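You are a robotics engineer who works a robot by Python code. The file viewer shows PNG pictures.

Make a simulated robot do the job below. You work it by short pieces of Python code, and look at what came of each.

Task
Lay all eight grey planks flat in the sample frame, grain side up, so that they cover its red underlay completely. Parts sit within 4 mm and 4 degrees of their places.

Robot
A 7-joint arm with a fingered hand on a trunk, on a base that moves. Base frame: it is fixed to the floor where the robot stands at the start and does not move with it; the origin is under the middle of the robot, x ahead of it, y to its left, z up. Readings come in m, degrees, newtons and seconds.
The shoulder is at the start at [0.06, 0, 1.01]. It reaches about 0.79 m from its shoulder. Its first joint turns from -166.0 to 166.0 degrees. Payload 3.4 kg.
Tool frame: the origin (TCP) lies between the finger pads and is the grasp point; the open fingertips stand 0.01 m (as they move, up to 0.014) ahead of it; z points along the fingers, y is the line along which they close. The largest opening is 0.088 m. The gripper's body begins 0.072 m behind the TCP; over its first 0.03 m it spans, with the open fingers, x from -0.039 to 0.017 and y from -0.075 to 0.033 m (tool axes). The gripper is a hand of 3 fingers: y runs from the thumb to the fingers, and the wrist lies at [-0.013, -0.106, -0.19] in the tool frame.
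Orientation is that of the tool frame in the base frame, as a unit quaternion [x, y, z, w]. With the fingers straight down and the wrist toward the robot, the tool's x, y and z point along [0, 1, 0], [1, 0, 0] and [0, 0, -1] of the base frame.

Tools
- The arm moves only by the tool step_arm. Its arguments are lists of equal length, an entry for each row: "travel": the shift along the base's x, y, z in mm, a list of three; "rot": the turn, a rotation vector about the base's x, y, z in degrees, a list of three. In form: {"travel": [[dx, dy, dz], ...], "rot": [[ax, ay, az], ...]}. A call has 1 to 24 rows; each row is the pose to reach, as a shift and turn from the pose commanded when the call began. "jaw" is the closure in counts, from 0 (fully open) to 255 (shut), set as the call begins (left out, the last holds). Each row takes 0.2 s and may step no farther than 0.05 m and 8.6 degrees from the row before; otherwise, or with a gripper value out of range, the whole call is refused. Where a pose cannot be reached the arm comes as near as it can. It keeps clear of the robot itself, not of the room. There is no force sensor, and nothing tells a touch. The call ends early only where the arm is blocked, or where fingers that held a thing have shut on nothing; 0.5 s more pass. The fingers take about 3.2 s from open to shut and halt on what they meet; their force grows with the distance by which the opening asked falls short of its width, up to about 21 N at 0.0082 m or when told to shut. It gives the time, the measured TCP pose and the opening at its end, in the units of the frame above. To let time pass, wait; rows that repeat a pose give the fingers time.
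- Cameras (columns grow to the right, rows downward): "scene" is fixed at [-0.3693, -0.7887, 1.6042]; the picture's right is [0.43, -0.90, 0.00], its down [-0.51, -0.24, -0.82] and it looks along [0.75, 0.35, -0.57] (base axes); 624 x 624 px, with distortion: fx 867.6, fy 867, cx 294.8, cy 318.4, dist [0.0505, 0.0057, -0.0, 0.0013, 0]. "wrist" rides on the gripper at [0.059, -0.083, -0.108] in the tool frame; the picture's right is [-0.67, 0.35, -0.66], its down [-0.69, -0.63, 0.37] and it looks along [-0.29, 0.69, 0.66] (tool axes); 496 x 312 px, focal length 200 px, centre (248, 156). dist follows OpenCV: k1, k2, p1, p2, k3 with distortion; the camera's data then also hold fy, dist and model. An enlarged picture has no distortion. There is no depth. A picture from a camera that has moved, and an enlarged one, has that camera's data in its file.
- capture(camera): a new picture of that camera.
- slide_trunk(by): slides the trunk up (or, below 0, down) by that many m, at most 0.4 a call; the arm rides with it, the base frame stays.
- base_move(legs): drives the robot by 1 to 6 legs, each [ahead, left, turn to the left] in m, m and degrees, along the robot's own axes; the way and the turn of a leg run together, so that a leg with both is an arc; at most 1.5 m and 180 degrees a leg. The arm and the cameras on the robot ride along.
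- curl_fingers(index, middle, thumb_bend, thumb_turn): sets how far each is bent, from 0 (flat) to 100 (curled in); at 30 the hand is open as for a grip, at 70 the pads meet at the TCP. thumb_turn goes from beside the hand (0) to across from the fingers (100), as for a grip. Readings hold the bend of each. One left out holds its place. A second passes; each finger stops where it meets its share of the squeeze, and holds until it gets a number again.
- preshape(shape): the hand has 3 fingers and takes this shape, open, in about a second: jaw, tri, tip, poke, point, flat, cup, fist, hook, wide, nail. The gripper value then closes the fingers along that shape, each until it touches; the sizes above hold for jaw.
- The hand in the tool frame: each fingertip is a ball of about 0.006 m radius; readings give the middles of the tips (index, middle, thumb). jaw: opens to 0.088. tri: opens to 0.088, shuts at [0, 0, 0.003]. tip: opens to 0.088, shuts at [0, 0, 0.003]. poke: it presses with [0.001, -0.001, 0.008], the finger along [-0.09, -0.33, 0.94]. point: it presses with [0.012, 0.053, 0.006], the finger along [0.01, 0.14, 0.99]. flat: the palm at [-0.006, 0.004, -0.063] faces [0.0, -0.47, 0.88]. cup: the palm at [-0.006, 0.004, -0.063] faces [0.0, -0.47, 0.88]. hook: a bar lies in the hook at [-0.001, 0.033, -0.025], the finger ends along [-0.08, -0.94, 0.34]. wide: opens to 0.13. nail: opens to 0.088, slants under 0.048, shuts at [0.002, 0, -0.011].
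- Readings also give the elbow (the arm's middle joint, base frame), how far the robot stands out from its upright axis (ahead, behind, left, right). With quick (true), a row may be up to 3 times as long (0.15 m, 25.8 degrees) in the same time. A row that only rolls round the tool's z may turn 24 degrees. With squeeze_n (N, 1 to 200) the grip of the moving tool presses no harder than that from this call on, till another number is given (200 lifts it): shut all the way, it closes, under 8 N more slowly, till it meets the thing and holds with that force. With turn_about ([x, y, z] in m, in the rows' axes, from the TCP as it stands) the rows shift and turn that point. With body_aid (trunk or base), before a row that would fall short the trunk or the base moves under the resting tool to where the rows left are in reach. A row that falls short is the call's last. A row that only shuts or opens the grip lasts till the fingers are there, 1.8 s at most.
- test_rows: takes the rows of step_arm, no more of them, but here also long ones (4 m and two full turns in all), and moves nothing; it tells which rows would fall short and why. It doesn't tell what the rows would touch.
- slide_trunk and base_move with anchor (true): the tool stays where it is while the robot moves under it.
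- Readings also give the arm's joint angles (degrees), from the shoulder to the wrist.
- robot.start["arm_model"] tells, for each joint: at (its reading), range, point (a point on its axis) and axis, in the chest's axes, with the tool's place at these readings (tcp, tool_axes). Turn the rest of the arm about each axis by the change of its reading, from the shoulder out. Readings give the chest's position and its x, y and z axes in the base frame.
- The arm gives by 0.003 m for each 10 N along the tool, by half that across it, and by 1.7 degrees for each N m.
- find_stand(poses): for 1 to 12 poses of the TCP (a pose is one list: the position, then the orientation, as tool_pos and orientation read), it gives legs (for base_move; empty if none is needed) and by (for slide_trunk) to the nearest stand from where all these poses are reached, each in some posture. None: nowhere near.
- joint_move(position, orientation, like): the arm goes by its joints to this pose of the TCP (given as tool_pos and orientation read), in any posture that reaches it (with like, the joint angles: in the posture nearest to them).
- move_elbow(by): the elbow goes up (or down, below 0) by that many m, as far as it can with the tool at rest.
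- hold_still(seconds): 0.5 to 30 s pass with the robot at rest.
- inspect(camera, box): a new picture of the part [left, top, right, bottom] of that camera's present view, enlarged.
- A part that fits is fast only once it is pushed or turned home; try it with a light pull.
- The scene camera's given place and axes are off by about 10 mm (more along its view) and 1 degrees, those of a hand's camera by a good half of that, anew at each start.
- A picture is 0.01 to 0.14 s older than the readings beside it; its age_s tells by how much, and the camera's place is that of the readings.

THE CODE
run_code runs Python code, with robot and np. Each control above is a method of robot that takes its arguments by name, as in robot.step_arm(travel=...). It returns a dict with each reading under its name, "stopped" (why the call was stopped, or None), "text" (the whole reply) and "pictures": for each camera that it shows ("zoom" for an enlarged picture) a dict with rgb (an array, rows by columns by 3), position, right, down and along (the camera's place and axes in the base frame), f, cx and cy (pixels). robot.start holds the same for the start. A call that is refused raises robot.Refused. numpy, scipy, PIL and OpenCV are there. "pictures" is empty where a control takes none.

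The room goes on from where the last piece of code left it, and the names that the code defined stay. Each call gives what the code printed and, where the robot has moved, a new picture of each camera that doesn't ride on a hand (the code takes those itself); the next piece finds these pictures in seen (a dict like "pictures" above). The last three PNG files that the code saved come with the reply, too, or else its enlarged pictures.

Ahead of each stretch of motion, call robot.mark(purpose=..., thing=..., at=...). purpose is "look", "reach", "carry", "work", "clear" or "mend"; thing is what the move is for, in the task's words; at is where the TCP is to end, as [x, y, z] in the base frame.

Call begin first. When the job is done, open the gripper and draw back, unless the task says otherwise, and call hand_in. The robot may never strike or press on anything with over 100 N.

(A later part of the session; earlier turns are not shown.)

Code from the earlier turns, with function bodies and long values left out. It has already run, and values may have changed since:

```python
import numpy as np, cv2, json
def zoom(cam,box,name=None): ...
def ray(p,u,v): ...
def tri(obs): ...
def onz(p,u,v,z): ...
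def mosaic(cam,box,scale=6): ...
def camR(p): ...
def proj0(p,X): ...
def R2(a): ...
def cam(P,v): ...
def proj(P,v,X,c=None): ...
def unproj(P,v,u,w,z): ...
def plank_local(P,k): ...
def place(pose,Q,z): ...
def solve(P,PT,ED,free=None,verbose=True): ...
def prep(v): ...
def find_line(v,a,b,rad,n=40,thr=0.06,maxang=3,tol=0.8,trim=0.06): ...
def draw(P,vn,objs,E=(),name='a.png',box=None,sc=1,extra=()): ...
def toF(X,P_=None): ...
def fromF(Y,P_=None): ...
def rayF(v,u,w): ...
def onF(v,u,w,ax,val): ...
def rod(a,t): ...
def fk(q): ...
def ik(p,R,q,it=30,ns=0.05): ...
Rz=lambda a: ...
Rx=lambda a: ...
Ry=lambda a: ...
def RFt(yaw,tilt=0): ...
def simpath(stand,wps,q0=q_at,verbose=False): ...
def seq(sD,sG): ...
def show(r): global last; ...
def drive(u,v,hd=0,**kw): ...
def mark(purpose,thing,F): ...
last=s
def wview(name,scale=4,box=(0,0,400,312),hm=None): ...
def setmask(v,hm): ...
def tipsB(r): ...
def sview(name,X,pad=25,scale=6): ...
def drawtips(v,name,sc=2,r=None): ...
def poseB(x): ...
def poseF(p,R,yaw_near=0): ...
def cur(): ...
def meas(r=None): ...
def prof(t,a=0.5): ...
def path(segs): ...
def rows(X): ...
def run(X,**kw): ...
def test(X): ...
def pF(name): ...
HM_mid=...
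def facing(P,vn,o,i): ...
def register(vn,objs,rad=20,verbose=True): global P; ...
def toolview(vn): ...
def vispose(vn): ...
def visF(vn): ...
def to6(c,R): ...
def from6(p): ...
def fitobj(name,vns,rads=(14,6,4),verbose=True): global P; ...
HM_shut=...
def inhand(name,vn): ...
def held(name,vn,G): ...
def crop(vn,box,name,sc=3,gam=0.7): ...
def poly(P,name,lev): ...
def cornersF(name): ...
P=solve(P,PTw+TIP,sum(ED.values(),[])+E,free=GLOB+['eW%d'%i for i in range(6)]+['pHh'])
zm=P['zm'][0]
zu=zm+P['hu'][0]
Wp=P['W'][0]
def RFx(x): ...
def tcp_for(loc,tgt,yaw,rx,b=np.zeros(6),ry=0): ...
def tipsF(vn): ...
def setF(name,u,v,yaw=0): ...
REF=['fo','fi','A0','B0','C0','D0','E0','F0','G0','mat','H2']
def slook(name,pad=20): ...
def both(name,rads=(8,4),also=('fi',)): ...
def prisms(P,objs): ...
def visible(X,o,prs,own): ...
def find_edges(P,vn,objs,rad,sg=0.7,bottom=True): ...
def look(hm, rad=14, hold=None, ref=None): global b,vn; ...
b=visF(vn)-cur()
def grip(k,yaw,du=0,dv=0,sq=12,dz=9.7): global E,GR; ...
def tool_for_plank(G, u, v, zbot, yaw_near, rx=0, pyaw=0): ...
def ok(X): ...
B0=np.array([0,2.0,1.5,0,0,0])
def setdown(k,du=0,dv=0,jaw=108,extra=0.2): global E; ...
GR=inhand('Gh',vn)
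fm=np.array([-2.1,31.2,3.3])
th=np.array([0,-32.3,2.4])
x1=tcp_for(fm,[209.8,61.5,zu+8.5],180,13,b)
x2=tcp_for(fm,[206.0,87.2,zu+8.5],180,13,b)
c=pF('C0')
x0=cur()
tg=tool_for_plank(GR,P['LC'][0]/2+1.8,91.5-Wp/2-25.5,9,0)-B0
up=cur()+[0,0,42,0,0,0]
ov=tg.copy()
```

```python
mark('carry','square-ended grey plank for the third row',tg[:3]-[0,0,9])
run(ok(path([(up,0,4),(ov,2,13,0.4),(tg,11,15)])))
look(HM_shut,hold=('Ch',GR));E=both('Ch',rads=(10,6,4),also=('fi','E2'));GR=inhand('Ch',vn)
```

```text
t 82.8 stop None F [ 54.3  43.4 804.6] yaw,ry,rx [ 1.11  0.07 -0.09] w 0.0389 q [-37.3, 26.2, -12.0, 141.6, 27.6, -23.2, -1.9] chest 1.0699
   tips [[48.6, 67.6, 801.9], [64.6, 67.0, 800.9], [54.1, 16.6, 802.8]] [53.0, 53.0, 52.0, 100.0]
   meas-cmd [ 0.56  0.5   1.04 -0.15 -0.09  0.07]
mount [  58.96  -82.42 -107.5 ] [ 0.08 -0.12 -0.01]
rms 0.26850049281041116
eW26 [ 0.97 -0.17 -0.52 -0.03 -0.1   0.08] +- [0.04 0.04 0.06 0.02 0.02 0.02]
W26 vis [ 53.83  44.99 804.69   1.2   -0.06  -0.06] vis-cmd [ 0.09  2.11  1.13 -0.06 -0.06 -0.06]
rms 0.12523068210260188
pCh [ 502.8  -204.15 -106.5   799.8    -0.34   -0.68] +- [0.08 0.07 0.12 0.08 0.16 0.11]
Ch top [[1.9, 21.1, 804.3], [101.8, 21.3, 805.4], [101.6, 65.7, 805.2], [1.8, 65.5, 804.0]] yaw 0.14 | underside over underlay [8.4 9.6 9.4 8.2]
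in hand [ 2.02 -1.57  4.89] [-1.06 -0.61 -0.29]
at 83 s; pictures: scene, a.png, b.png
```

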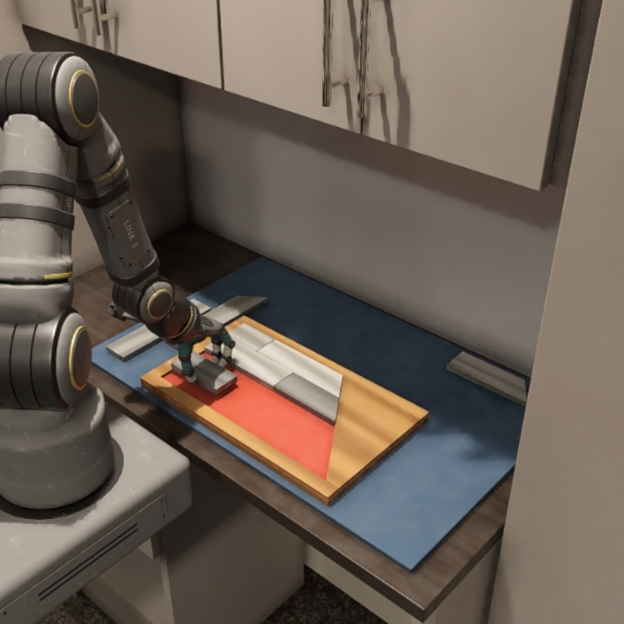

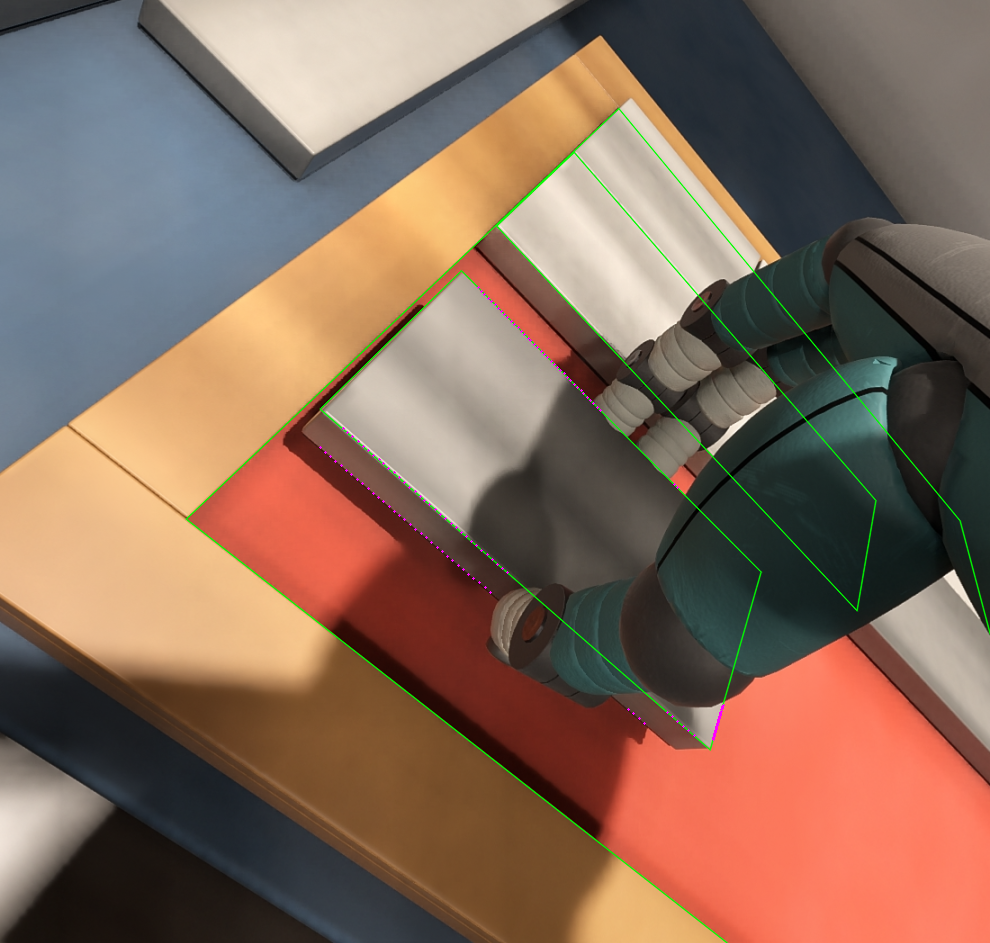

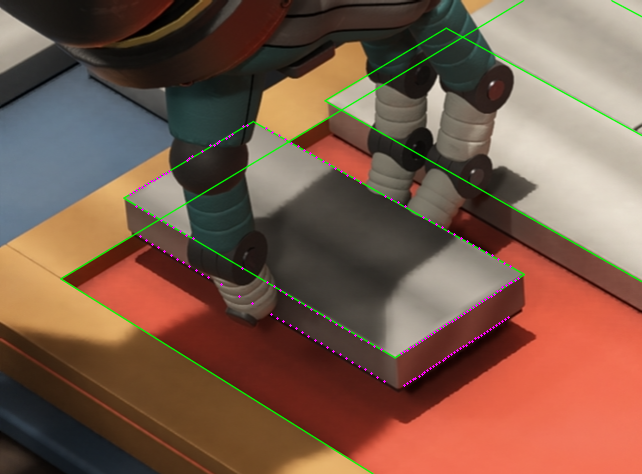

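```python
setdown('C',du=0,dv=0.3)
p=pF('C1');du=P['LC'][0]/2+0.1-p[0];print(p,du)
x1=tcp_for(th,[p[0]-du*0.9,p[1]-Wp/2-8,zu+8.5],0,12.5,b);x2=tcp_for(th,[p[0]+du*0.1,46.8-3.4,zu+8.5],0,12.5,b)
X=path([(x1,0,4),(x2,3,10,0.3)]);test(X)
```

```text
t 84.0 stop None F [ 54.4  44.7 796.3] yaw,ry,rx [ 1.11  0.07 -0.09] w 0.0389 q [-36.3, 28.6, -10.9, 140.7, 26.3, -24.6, -0.4] chest 1.0699
   tips [[48.8, 68.9, 793.6], [64.8, 68.3, 792.6], [54.3, 17.9, 794.5]] [53.0, 53.0, 52.0, 100.0]
   meas-cmd [ 0.69  1.5   1.85 -0.   -0.09  0.07]
t 85.2 stop None F [ 54.4  44.8 796.4] yaw,ry,rx [ 1.11  0.07 -0.09] w 0.0499 q [-36.2, 28.6, -10.9, 140.7, 26.3, -24.6, -0.4] chest 1.0701
   tips [[48.2, 74.9, 793.2], [62.9, 75.2, 793.8], [55.0, 12.1, 794.9]] [48.0, 47.0, 48.0, 100.0]
   meas-cmd [ 0.67  1.59  1.95 -0.   -0.09  0.07]
[[0.0056, 0.0303, 0.0032], [-0.0091, 0.0303, 0.0025], [0.0, -0.0327, 0.0016]]
mount [  59.93  -83.42 -106.49] [ 0.04 -0.16  0.02]
rms 0.2662492562975083
eW27 [ 1.52 -0.68 -0.23 -0.02 -0.1   0.07] +- [0.04 0.04 0.06 0.02 0.02 0.02]
W27 vis [ 53.42  46.09 795.87   1.16  -0.03  -0.09] vis-cmd [-0.32  2.91  1.42  0.05 -0.03 -0.09]
rms 0.5128520803160793
pC1 [ 503.32 -204.12 -106.39] +- [0.06 0.08 0.1 ]
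C1 top [[1.8, 21.4, 795.8], [101.7, 21.9, 795.8], [101.5, 66.3, 795.8], [1.7, 65.8, 795.8]] yaw 0.24 | underside over underlay [0. 0. 0. 0.]
[[47.2092 76.2679  8.6195]
 [61.9051 76.567   9.3417]
 [54.0862 13.3956 10.2623]]
[51.6665 43.86    0.2445] -1.654662151313751
every row is in reach
fingertips at the last pose, as now bent (base frame): [[0.561, -0.217, 0.805], [0.558, -0.232, 0.805], [0.501, -0.204, 0.792]]
at 85 s; pictures: scene, a.png, b.png
```

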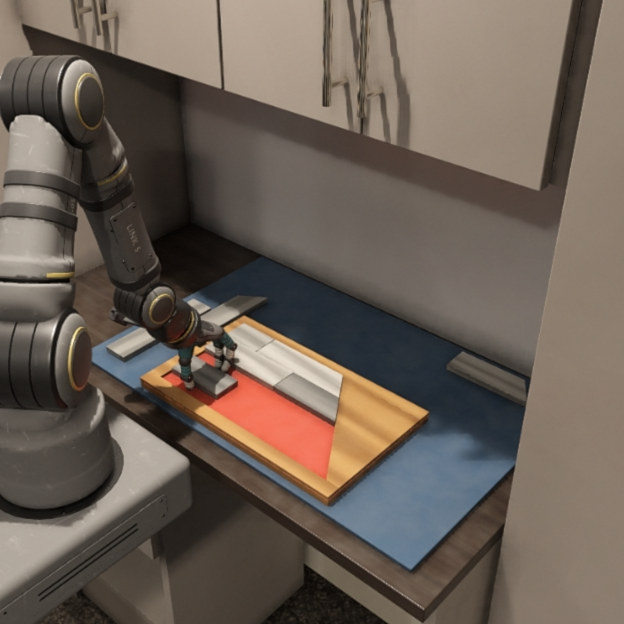

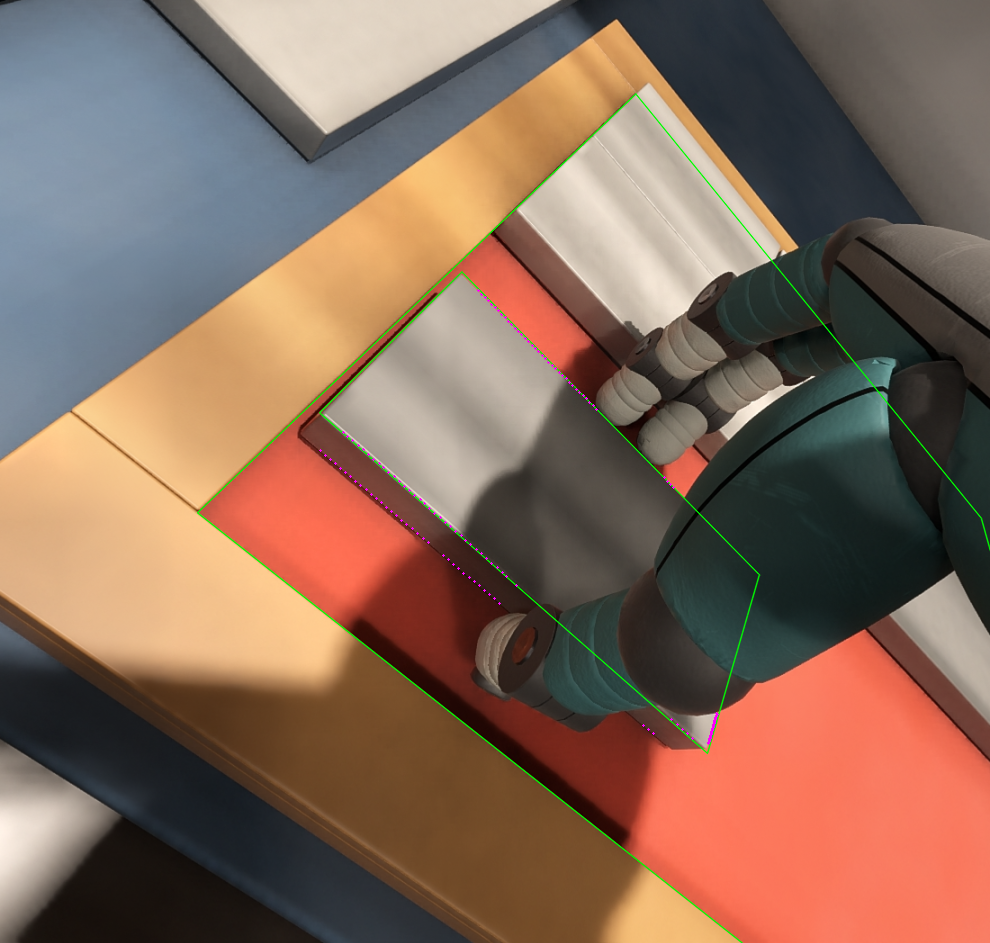

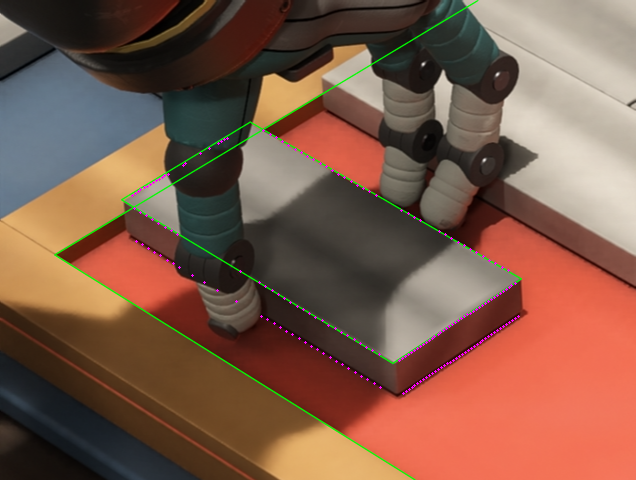

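```python
x2=x2+[0,0.8,0,0,0,0]
mark('work','square-ended grey plank for the third row',x2[:3])
run(ok(path([(x1,0,4),(x2,3,10,0.3)])))
print(last['fingertips'])
setF('C2',50.2,69.1);look(HM_mid,hold=('C2',None));E=both('C2',rads=(10,6,4),also=('fi','E2'));print(tipsF(vn)-[0,0,zu])
cornersF('B0');cornersF('A0')
```

```text
t 87.6 stop None F [ 53.7  72.7 801.8] yaw,ry,rx [ 0.19  0.02 12.31] w 0.0509 q [-37.4, 33.7, -10.0, 140.6, 27.2, -41.2, 2.8] chest 1.0702
   tips [[48.9, 102.9, 804.5], [62.7, 102.9, 805.8], [53.8, 41.1, 793.3]] [48.0, 47.0, 47.0, 100.0]
   meas-cmd [ 1.85  0.43  1.36  0.19 -0.19  0.02]
[[0.0047, 0.0301, 0.0038], [-0.0091, 0.0303, 0.0025], [0.0, -0.0327, 0.0016]]
mount [  59.9   -80.63 -106.17] [-0.02 -0.04  0.05]
rms 0.2601911706705228
eW28 [-0.9   0.48 -0.08 -0.    0.01  0.06] +- [0.05 0.03 0.06 0.01 0.02 0.02]
W28 vis [ 52.11  74.35 801.62   0.2   12.32  -0.02] vis-cmd [ 0.29  2.05  1.17  0.2  -0.18 -0.02]
rms 0.5548184430603121
pC2 [ 528.19 -210.74 -106.93] +- [0.07 0.08 0.12]
C2 top [[0.9, 47.6, 795.8], [100.7, 47.1, 795.8], [100.9, 91.5, 795.8], [1.1, 92.0, 795.8]] yaw -0.29 | underside over underlay [0. 0. 0. 0.]
[[ 47.3133 104.5568  20.2945]
 [ 61.1119 104.5197  21.623 ]
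 [ 52.2273  42.7494   9.0486]]
B0 top [[-37.6, 76.6, 783.6], [-37.2, 276.5, 783.6], [-81.6, 246.8, 783.6], [-82.0, 76.7, 783.6]] yaw 89.88 | underside over underlay [-12.2 -12.2 -12.2 -12.2]
A0 top [[-87.2, -1.6, 783.6], [-87.9, 188.2, 783.6], [-132.3, 188.0, 783.6], [-131.6, -1.8, 783.6]] yaw -89.8 | underside over underlay [-12.2 -12.2 -12.2 -12.2]
at 88 s; pictures: scene, a.png, b.png
```

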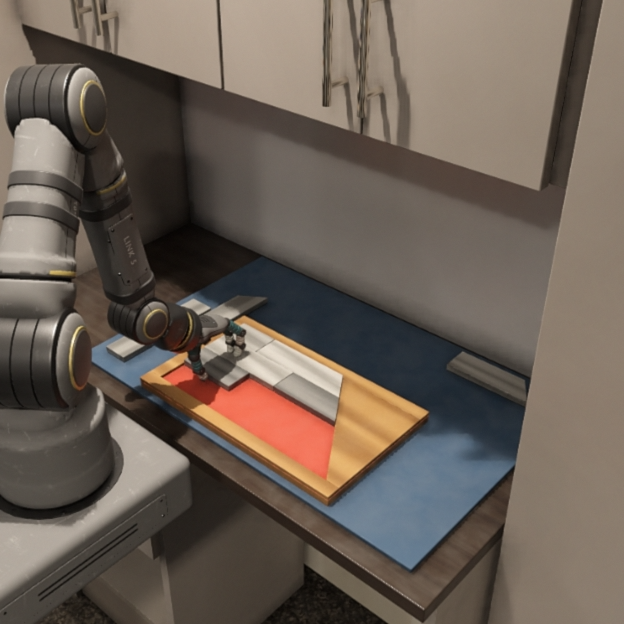

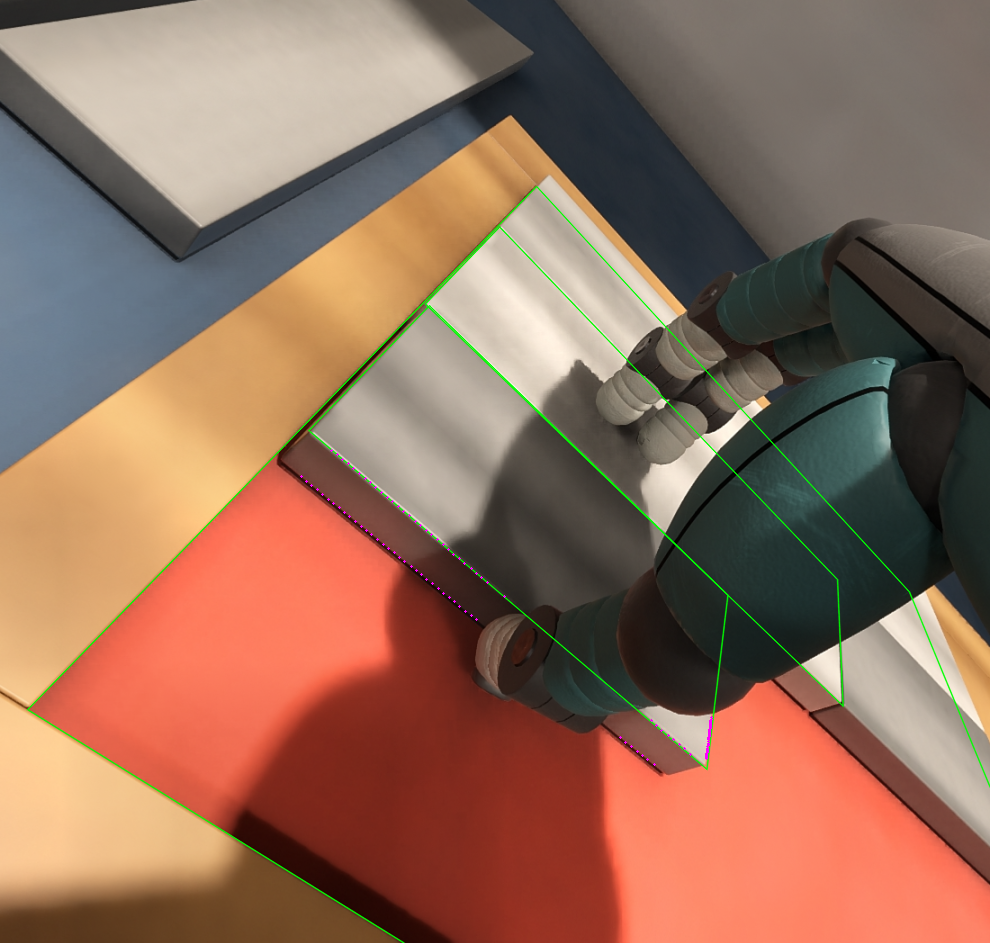

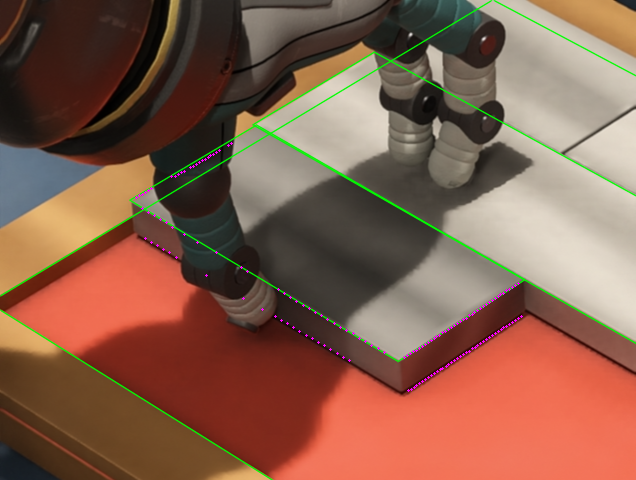

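```python
REF.append('C2');pb=pF('B0');print(pb)
tg=np.array([pb[0],210,zm+30,pb[2],0,0])-B0
mark('reach','longest slant-ended grey plank',[pb[0],210,zm+9.2])
x0=cur();up=x0+[0,-4,23,0,0,0];ov=tg.copy();ov[2]=up[2]-6
run(ok(path([(up,0,3),(ov,1,17,0.25),(tg,15,19)])))
look(HM_mid);print(tipsF(vn)-[0,0,zm])
draw(P,vn,REF,name='a.png',sc=0.8)
test(np.array([cur()+[0,0,25,0,0,0],[236,60,zu+36,0,0,0],[236,42,zu+20,0,0,0],[236,42,zu+10,0,0,0]]))
```

```text
[-59.6012 169.1476  89.8786]
t 92.0 stop None F [-58.5 210.5 802.3] yaw,ry,rx [90.09 -0.11  0.02] w 0.0493 q [18.8, 92.1, 77.7, 60.9, -53.3, 56.4, -61.1] chest 1.0686
   tips [[-88.6, 205.7, 798.4], [-88.8, 219.5, 799.7], [-26.2, 210.5, 801.0]] [48.0, 47.0, 48.0, 99.0]
   meas-cmd [ 1.13  2.48  0.03  0.21  0.02 -0.11]
mount [  59.84  -82.38 -107.85] [0.08 0.04 0.05]
rms 0.4308617861048321
eW29 [ 1.62  0.15  0.52 -0.14  0.11 -0.06] +- [0.04 0.06 0.06 0.05 0.03 0.03]
W29 vis [-59.7  210.54 803.61  89.98  -0.09  -0.36] vis-cmd [-0.1   2.54  1.34  0.1  -0.09 -0.36]
[[-89.7735 205.8426  25.854 ]
 [-89.9764 219.6446  27.132 ]
 [-27.3881 210.5228  28.6425]]
every row is in reach
fingertips at the last pose, as now bent (base frame): [[0.481, -0.385, 0.792], [0.477, -0.4, 0.792], [0.42, -0.372, 0.793]]
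at 92 s; pictures: scene, a.png
```

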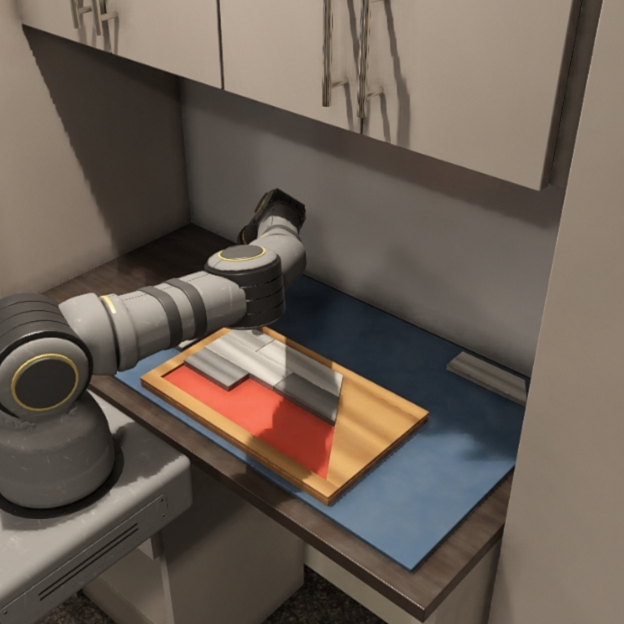

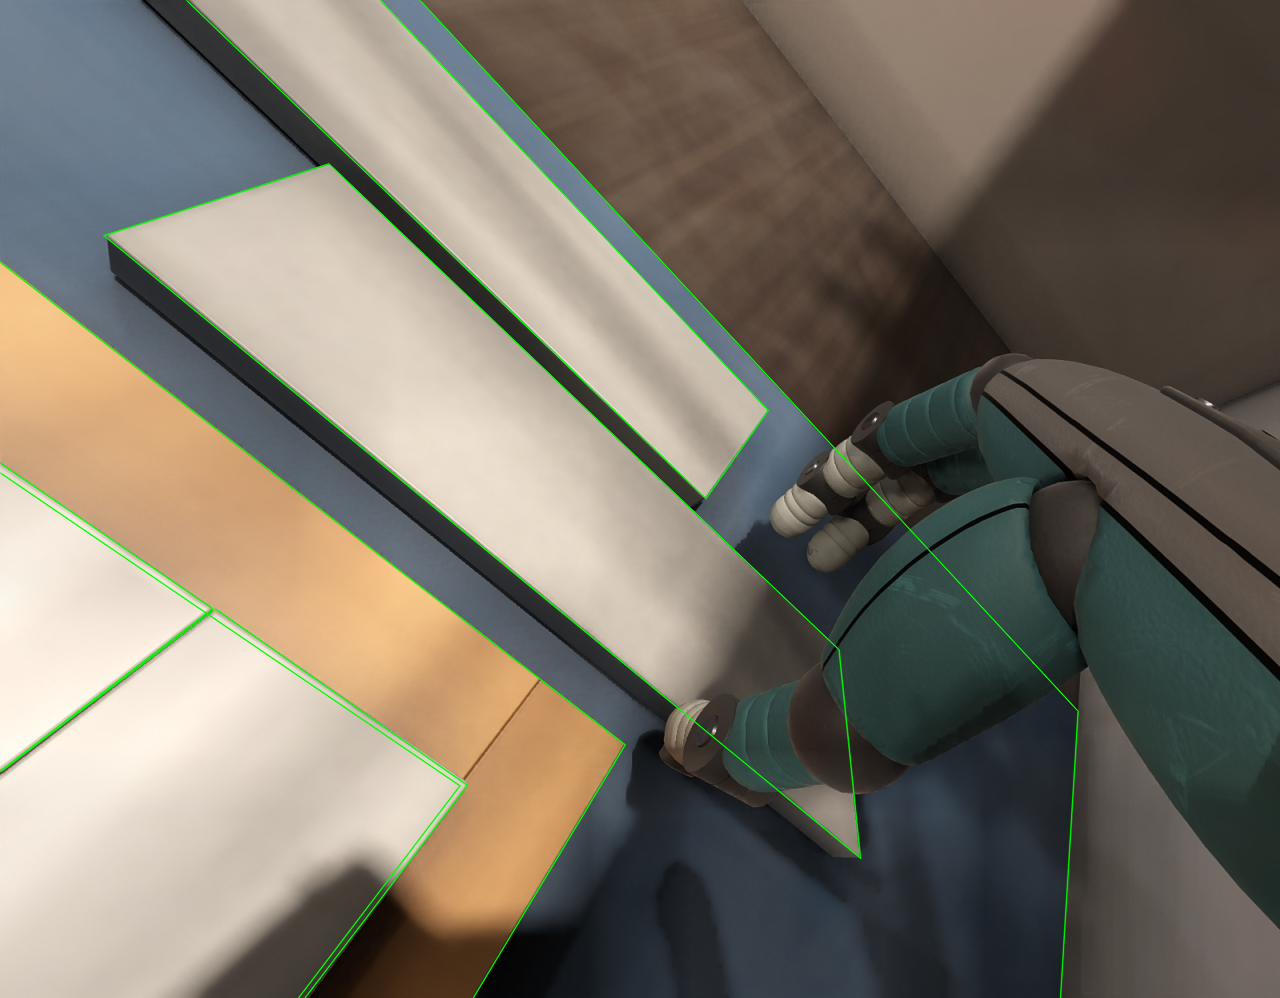

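```python
tg=np.array([pb[0]-0.6,209,zm+8.8,pb[2],0,0]);tg[:4]-=b[:4]
run(path([(tg,0,4)]))
run(cur()[None],jaw=255,squeeze_n=18);print(last['fingertips'])
REF.remove('B0');P['pBg']=np.r_[P['pB0'],zm+4.93,0,0]
look(HM_shut,hold=('Bg',None));E=fitobj('Bg',[vn],rads=(10,6,4));cornersF('Bg');GR=inhand('Bg',vn)
draw(P,vn,['Bg'],E,name='a.png',box=(0,100,1300,1200),sc=0.8)
mark('carry','longest slant-ended grey plank',[236,44,zu+11])
run(path([(cur()+[0,0,14,0,0,0],0,3)]));print(last['fingertips'])
look(HM_shut,hold=('Bh',GR));draw(P,vn,['Bh'],name='b.png',box=(0,100,1300,1200),sc=0.8)
E=fitobj('Bh',[vn],rads=(25,14,7,4));cornersF('Bh');G2=inhand('Bh',vn)
draw(P,vn,['Bh'],E,name='c.png',box=(0,100,1300,1200),sc=0.8)
```

```text
t 93.5 stop None F [-60.1 209.  780.7] yaw,ry,rx [89.96 -0.24 -0.08] w 0.0493 q [18.2, 94.1, 76.5, 59.9, -53.5, 54.7, -62.5] chest 1.0686
   tips [[-90.2, 204.4, 776.8], [-90.4, 218.2, 778.1], [-27.8, 209.0, 779.4]] [48.0, 47.0, 48.0, 99.0]
   meas-cmd [-0.02  2.59 -0.54  0.18 -0.08 -0.24]
t 94.8 stop None F [-60.6 209.  780.6] yaw,ry,rx [89.96 -0.13 -0.1 ] w 0.0365 q [18.1, 94.1, 76.5, 59.8, -53.5, 54.7, -62.6] chest 1.0686
   tips [[-85.3, 204.4, 776.1], [-85.4, 218.0, 777.4], [-34.4, 209.2, 779.5]] [53.0, 52.0, 55.0, 100.0]
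   meas-cmd [-0.53  2.54 -0.64  0.18 -0.1  -0.13]
[[0.0046, 0.0247, 0.0045], [-0.009, 0.0248, 0.0031], [-0.0002, -0.0262, 0.0012]]
mount [  59.67  -83.21 -108.61] [ 0.15 -0.05 -0.13]
rms 0.38154493812299617
eW30 [ 1.25 -0.13 -0.02  0.03 -0.05 -0.18] +- [0.09 0.08 0.12 0.07 0.04 0.04]
W30 vis [-60.72 208.87 782.13  89.9   -0.01  -0.23] vis-cmd [-0.61  2.41  0.9   0.13 -0.01 -0.23]
rms 0.34597754037102785
pBg [ 656.76 -133.97  -16.23  778.97   -0.75    1.07] +- [0.43 0.3  0.26 0.17 0.34 0.41]
Bg top [[-36.7, 78.6, 785.9], [-38.1, 278.4, 782.2], [-82.3, 248.3, 782.2], [-81.1, 78.3, 785.3]] yaw -89.59 | underside over underlay [ -9.9 -13.6 -13.7 -10.5]
in hand [38.07 -1.29  3.18] [ 0.5   1.06 -0.53]
t 95.8 stop None F [-59.9 208.7 795.8] yaw,ry,rx [89.96 -0.24 -0.08] w 0.036 q [18.8, 92.3, 76.7, 61.5, -53.0, 55.2, -61.3] chest 1.0686
   tips [[-84.7, 205.0, 792.0], [-84.7, 218.2, 791.4], [-33.7, 208.2, 792.0]] [53.0, 53.0, 55.0, 100.0]
   meas-cmd [ 0.19  2.23  0.56  0.18 -0.08 -0.24]
[[0.0037, 0.0248, 0.0037], [-0.0095, 0.0248, 0.0043], [0.0005, -0.0262, 0.0039]]
mount [  59.84  -83.8  -107.56] [ 0.1  -0.11  0.01]
rms 0.4058588412455335
eW31 [ 1.52  1.31 -0.34  0.12 -0.11 -0.06] +- [0.08 0.06 0.13 0.07 0.04 0.03]
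W31 vis [-60.81 208.55 796.09  89.89   0.1   -0.2 ] vis-cmd [-0.7   2.09  0.85  0.11  0.1  -0.2 ]
rms 0.3896175175344761
pBh [ 679.26 -120.84  -15.91  765.26   24.18  -13.84] +- [4.31 2.24 0.52 2.09 1.02 5.88]
Bh top [[-64.2, 97.8, 740.4], [-47.1, 292.1, 784.0], [-90.1, 262.6, 795.7], [-104.7, 97.3, 758.5]] yaw -89.27 | underside over underlay [-54.3 -10.7   1.  -36.2]
in hand [20.04 17.76 30.73] [  0.75 -13.4   24.55]
at 96 s; pictures: scene, a.png, b.png, c.png
```

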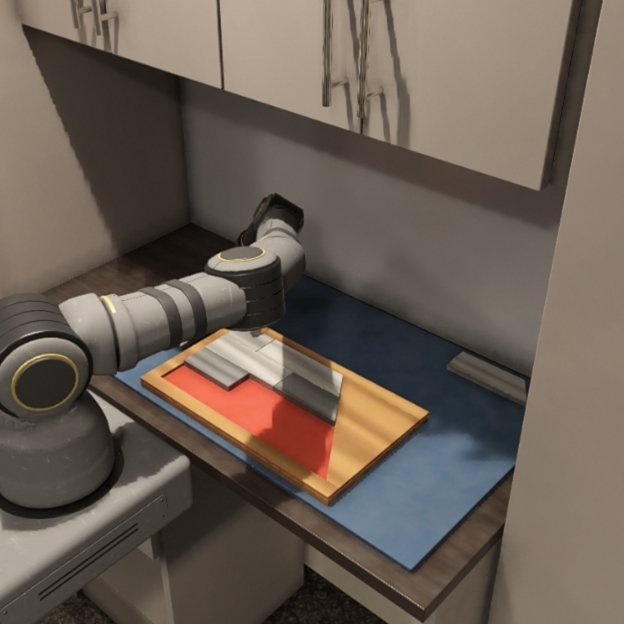

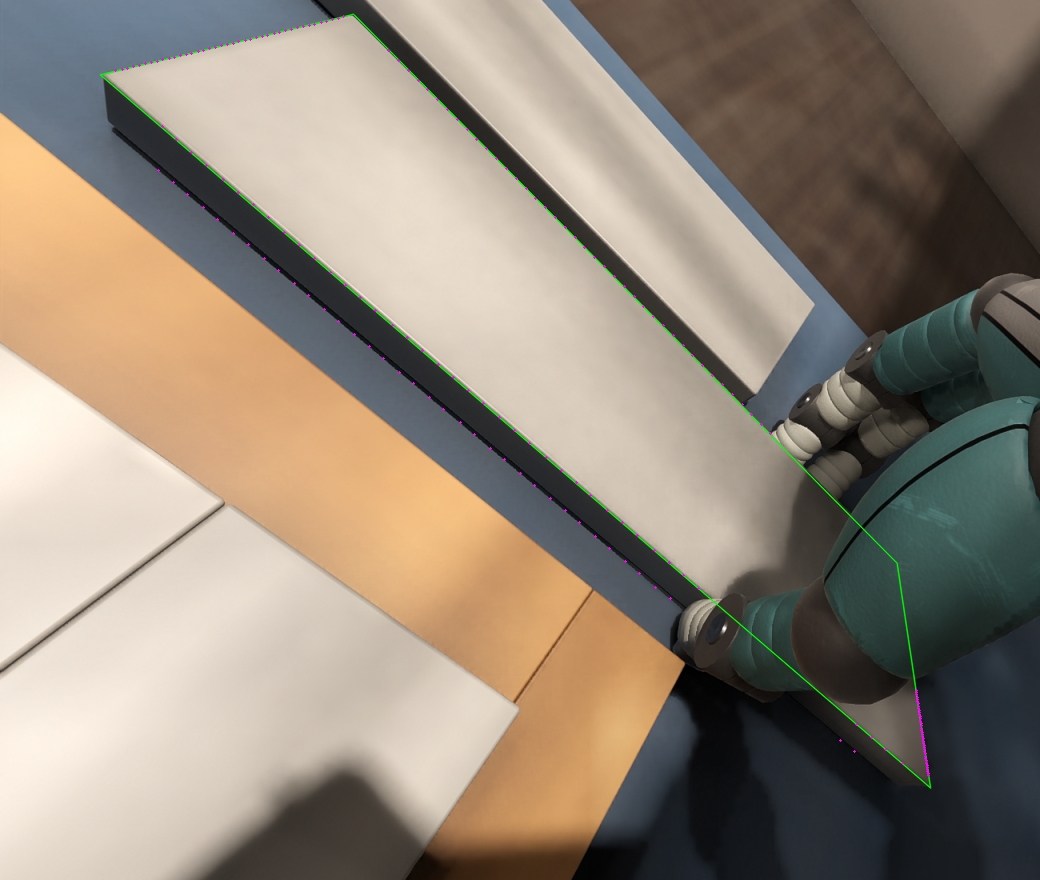

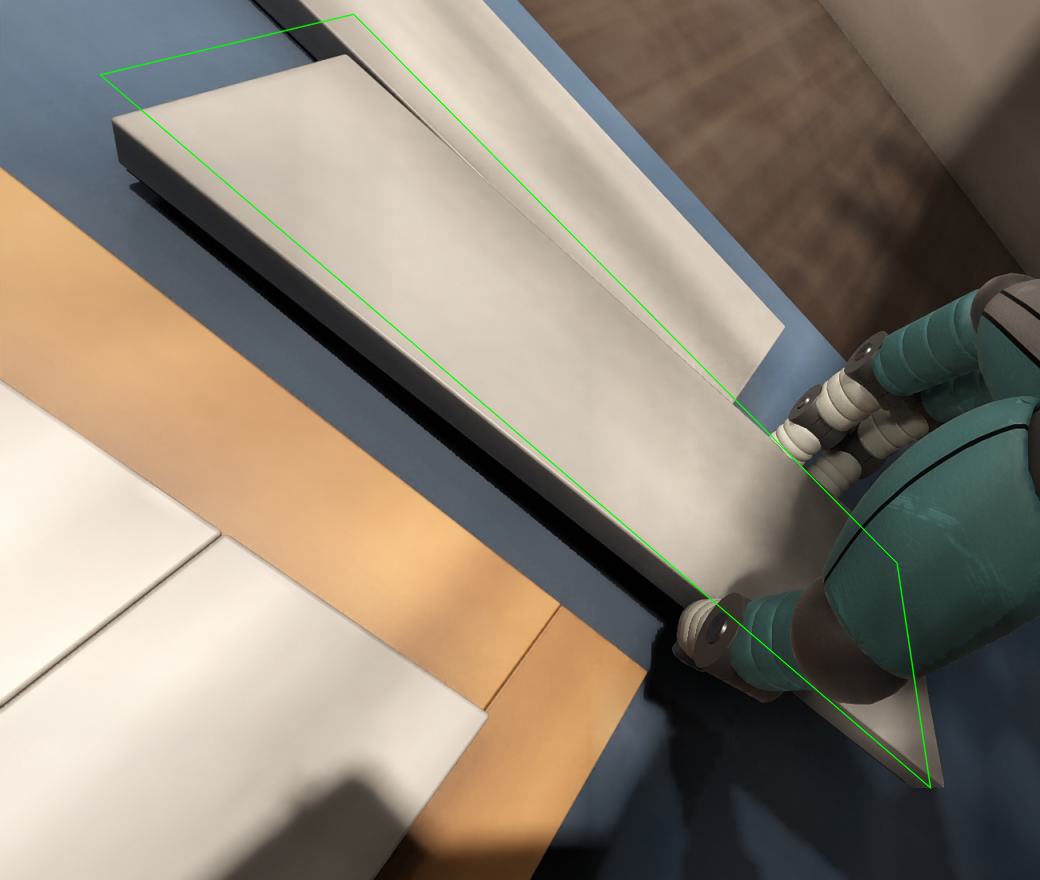

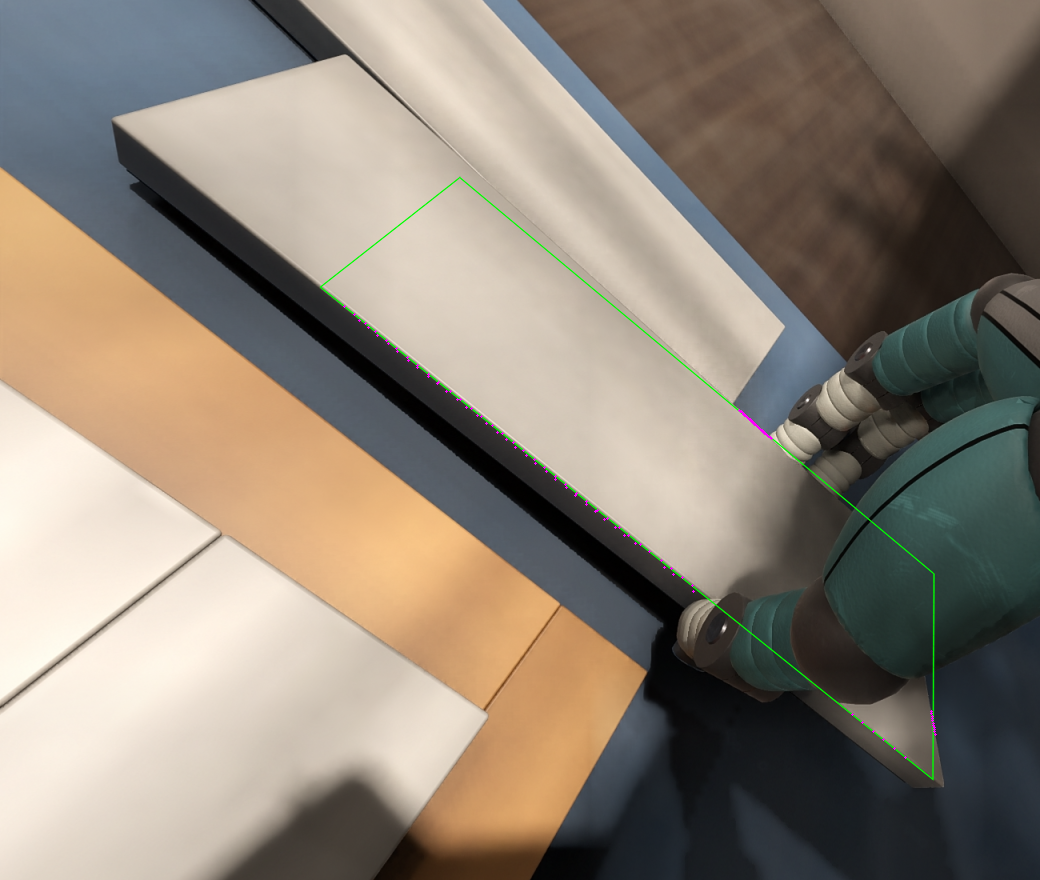

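```python
x0=cur()
mark('work','longest slant-ended grey plank',x0[:3]+[0,45,-14])
run(ok(path([(x0+[0,0,-10,0,0,0],0,3),(x0+[0,45,-10,0,0,0],0,6),(x0+[0,45,-13.6,0,0,0],4,7)])))
run(cur()[None],jaw=100)
P['pB0']=np.r_[fromF([pb[0]-0.5,pb[1]+45]),P['pB0'][2]]
look(HM_mid,hold=('B0',None));E=fitobj('B0',[vn],rads=(16,8,4));cornersF('B0');print(tipsF(vn)-[0,0,zm],pF('B0'))
draw(P,vn,['B0','fo','A0'],E,name='a.png',box=(0,100,1300,1200),sc=0.8)
```

```text
t 97.6 stop None F [-59.4 253.6 783.2] yaw,ry,rx [89.96 -0.15 -0.21] w 0.036 q [-0.1, 97.9, 80.6, 23.6, -47.9, 67.1, -77.2] chest 1.0686
   tips [[-84.2, 249.9, 779.5], [-84.1, 263.1, 778.8], [-33.2, 253.1, 779.4]] [53.0, 53.0, 55.0, 100.0]
   meas-cmd [ 0.74  2.17  1.56  0.18 -0.21 -0.15]
t 98.8 stop None F [-59.4 253.7 783.2] yaw,ry,rx [89.96 -0.26 -0.19] w 0.055 q [-0.2, 97.9, 80.6, 23.6, -47.9, 67.0, -77.2] chest 1.0686
   tips [[-91.8, 248.9, 779.0], [-92.3, 263.7, 779.0], [-24.8, 253.2, 779.7]] [45.0, 45.0, 46.0, 99.0]
   meas-cmd [ 0.71  2.27  1.56  0.18 -0.19 -0.26]
mount [  58.62  -82.67 -107.13] [-0.07 -0.15 -0.09]
rms 0.38673607279577843
eW32 [ 0.95 -0.64 -0.09 -0.34  0.43 -0.08] +- [0.03 0.08 0.09 0.06 0.05 0.03]
W32 vis [-59.8  254.75 783.58  89.97  -0.36  -0.65] vis-cmd [ 0.31  3.29  1.94  0.19 -0.36 -0.65]
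rms 0.2811461785027283
pB0 [ 698.76 -146.59  -17.16] +- [0.05 0.06 0.06]
B0 top [[-38.1, 122.0, 783.6], [-36.2, 321.8, 783.6], [-80.9, 292.5, 783.6], [-82.5, 122.4, 783.6]] yaw 89.47 | underside over underlay [-12.2 -12.2 -12.2 -12.2]
[[-92.1536 249.9415   5.3694]
 [-92.6467 264.7421   5.3712]
 [-25.16   254.2125   6.4975]] [-59.4148 214.6503  89.474 ]
at 99 s; pictures: scene, a.png
```

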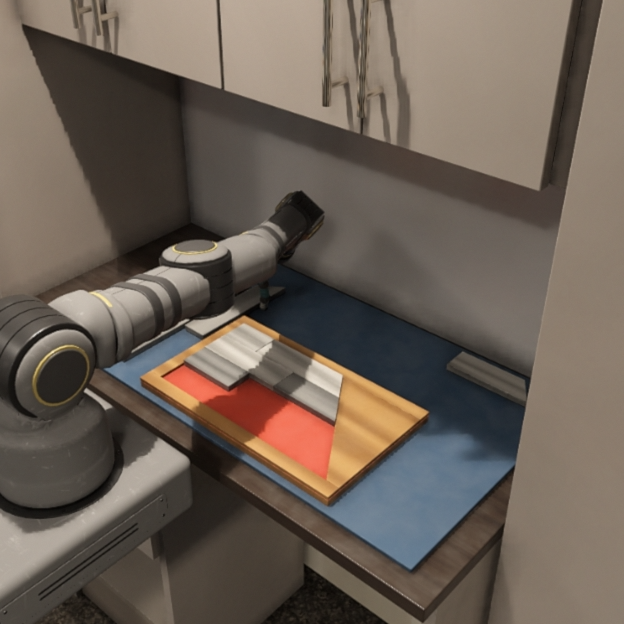

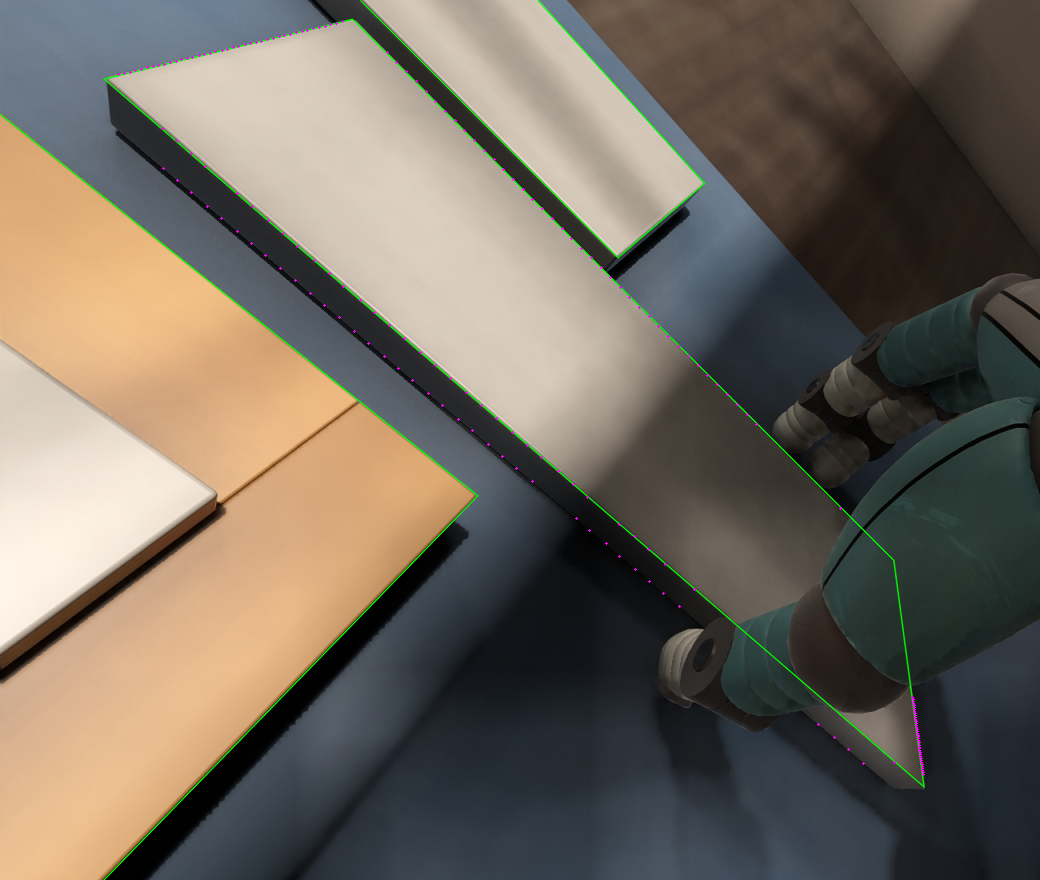

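```python
REF.append('B0');pb=pF('B0')
mark('reach','longest slant-ended grey plank',[pb[0],pb[1],zm+9.7])
b=b*0.5+B0*0.5
grip('B',pb[2],dv=-0.3)
tg=tool_for_plank(GR,100.8+2+P['LB'][0]/2,91.5-Wp/2-25.5,12,0)-B0
up=cur()+[0,0,42,0,0,0];ov=tg.copy();ov[2]=up[2]-3
print(tg)
test(np.array([up,ov,tg,tg-[0,0,12,0,0,0]]))
test(np.array([up,ov,tg-[0,0,12,0,0,0],tcp_for(th,[196,14,zu+8.5],0,12.5,B0),tcp_for(th,[194,43,zu+8.5],0,12.5,B0)]))
```

```text
t 100.2 stop None F [-59.7 213.1 782.2] yaw,ry,rx [89.5  -0.02 -0.11] w 0.0545 q [17.2, 95.3, 78.2, 57.4, -54.9, 55.8, -62.6] chest 1.0691
   tips [[-92.1, 208.6, 778.1], [-91.1, 223.2, 777.2], [-26.9, 213.1, 779.3]] [45.0, 46.0, 45.0, 99.0]
   meas-cmd [-0.12  1.44  0.45  0.12 -0.11 -0.02]
t 101.9 stop None F [-59.6 213.1 781.8] yaw,ry,rx [89.5  -0.03 -0.23] w 0.0387 q [17.1, 95.4, 78.2, 57.3, -54.9, 55.9, -62.7] chest 1.0691
   tips [[-83.8, 207.8, 778.7], [-83.6, 223.5, 778.4], [-32.1, 211.9, 780.0]] [54.0, 53.0, 51.0, 100.0]
   meas-cmd [ 0.01  1.37  0.05  0.12 -0.23 -0.03]
[[0.0055, 0.0242, 0.0031], [-0.0102, 0.0241, 0.0033], [0.0009, -0.0275, 0.0018]]
mount [  59.19  -82.02 -108.62] [ 0.06 -0.09 -0.01]
rms 0.37486032674163683
eW33 [ 2.01 -0.84 -1.24 -0.19 -0.12 -0.19] +- [0.08 0.08 0.12 0.07 0.04 0.04]
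W33 vis [-60.43 214.61 782.29  89.33   0.04  -0.24] vis-cmd [-0.87  2.9   0.54 -0.05  0.04 -0.24]
rms 0.5768471412670052
pBg [ 698.65 -147.21  -18.03  778.42   -0.3    -0.79] +- [0.06 0.1  0.08 0.09 0.19 0.07]
Bg top [[-38.9, 121.7, 782.2], [-34.0, 321.4, 784.9], [-79.1, 292.8, 784.3], [-83.2, 122.7, 782.0]] yaw 88.61 | underside over underlay [-13.6 -10.9 -11.5 -13.9]
in hand [-0.13 -1.63  3.88] [-0.72 -0.75 -0.07]
[195.1335  43.4307 805.2752   0.7195   0.       0.    ]
every row is in reach
fingertips at the last pose, as now bent (base frame): [[0.488, -0.344, 0.791], [0.484, -0.359, 0.791], [0.437, -0.334, 0.792]]
would fall short: row 4 (row 4: joint 4 at its end (1 is at the shoulder); short by 0.006 m and 9.0 degrees; another posture of the arm reaches the last pose; with body_aid the robot looks for a place from which the rows are in reach)
fingertips at the last pose, as now bent (base frame): [[0.516, -0.352, 0.803], [0.511, -0.366, 0.803], [0.466, -0.341, 0.793]]
at 102 s; pictures: scene, a.png, b.png
```

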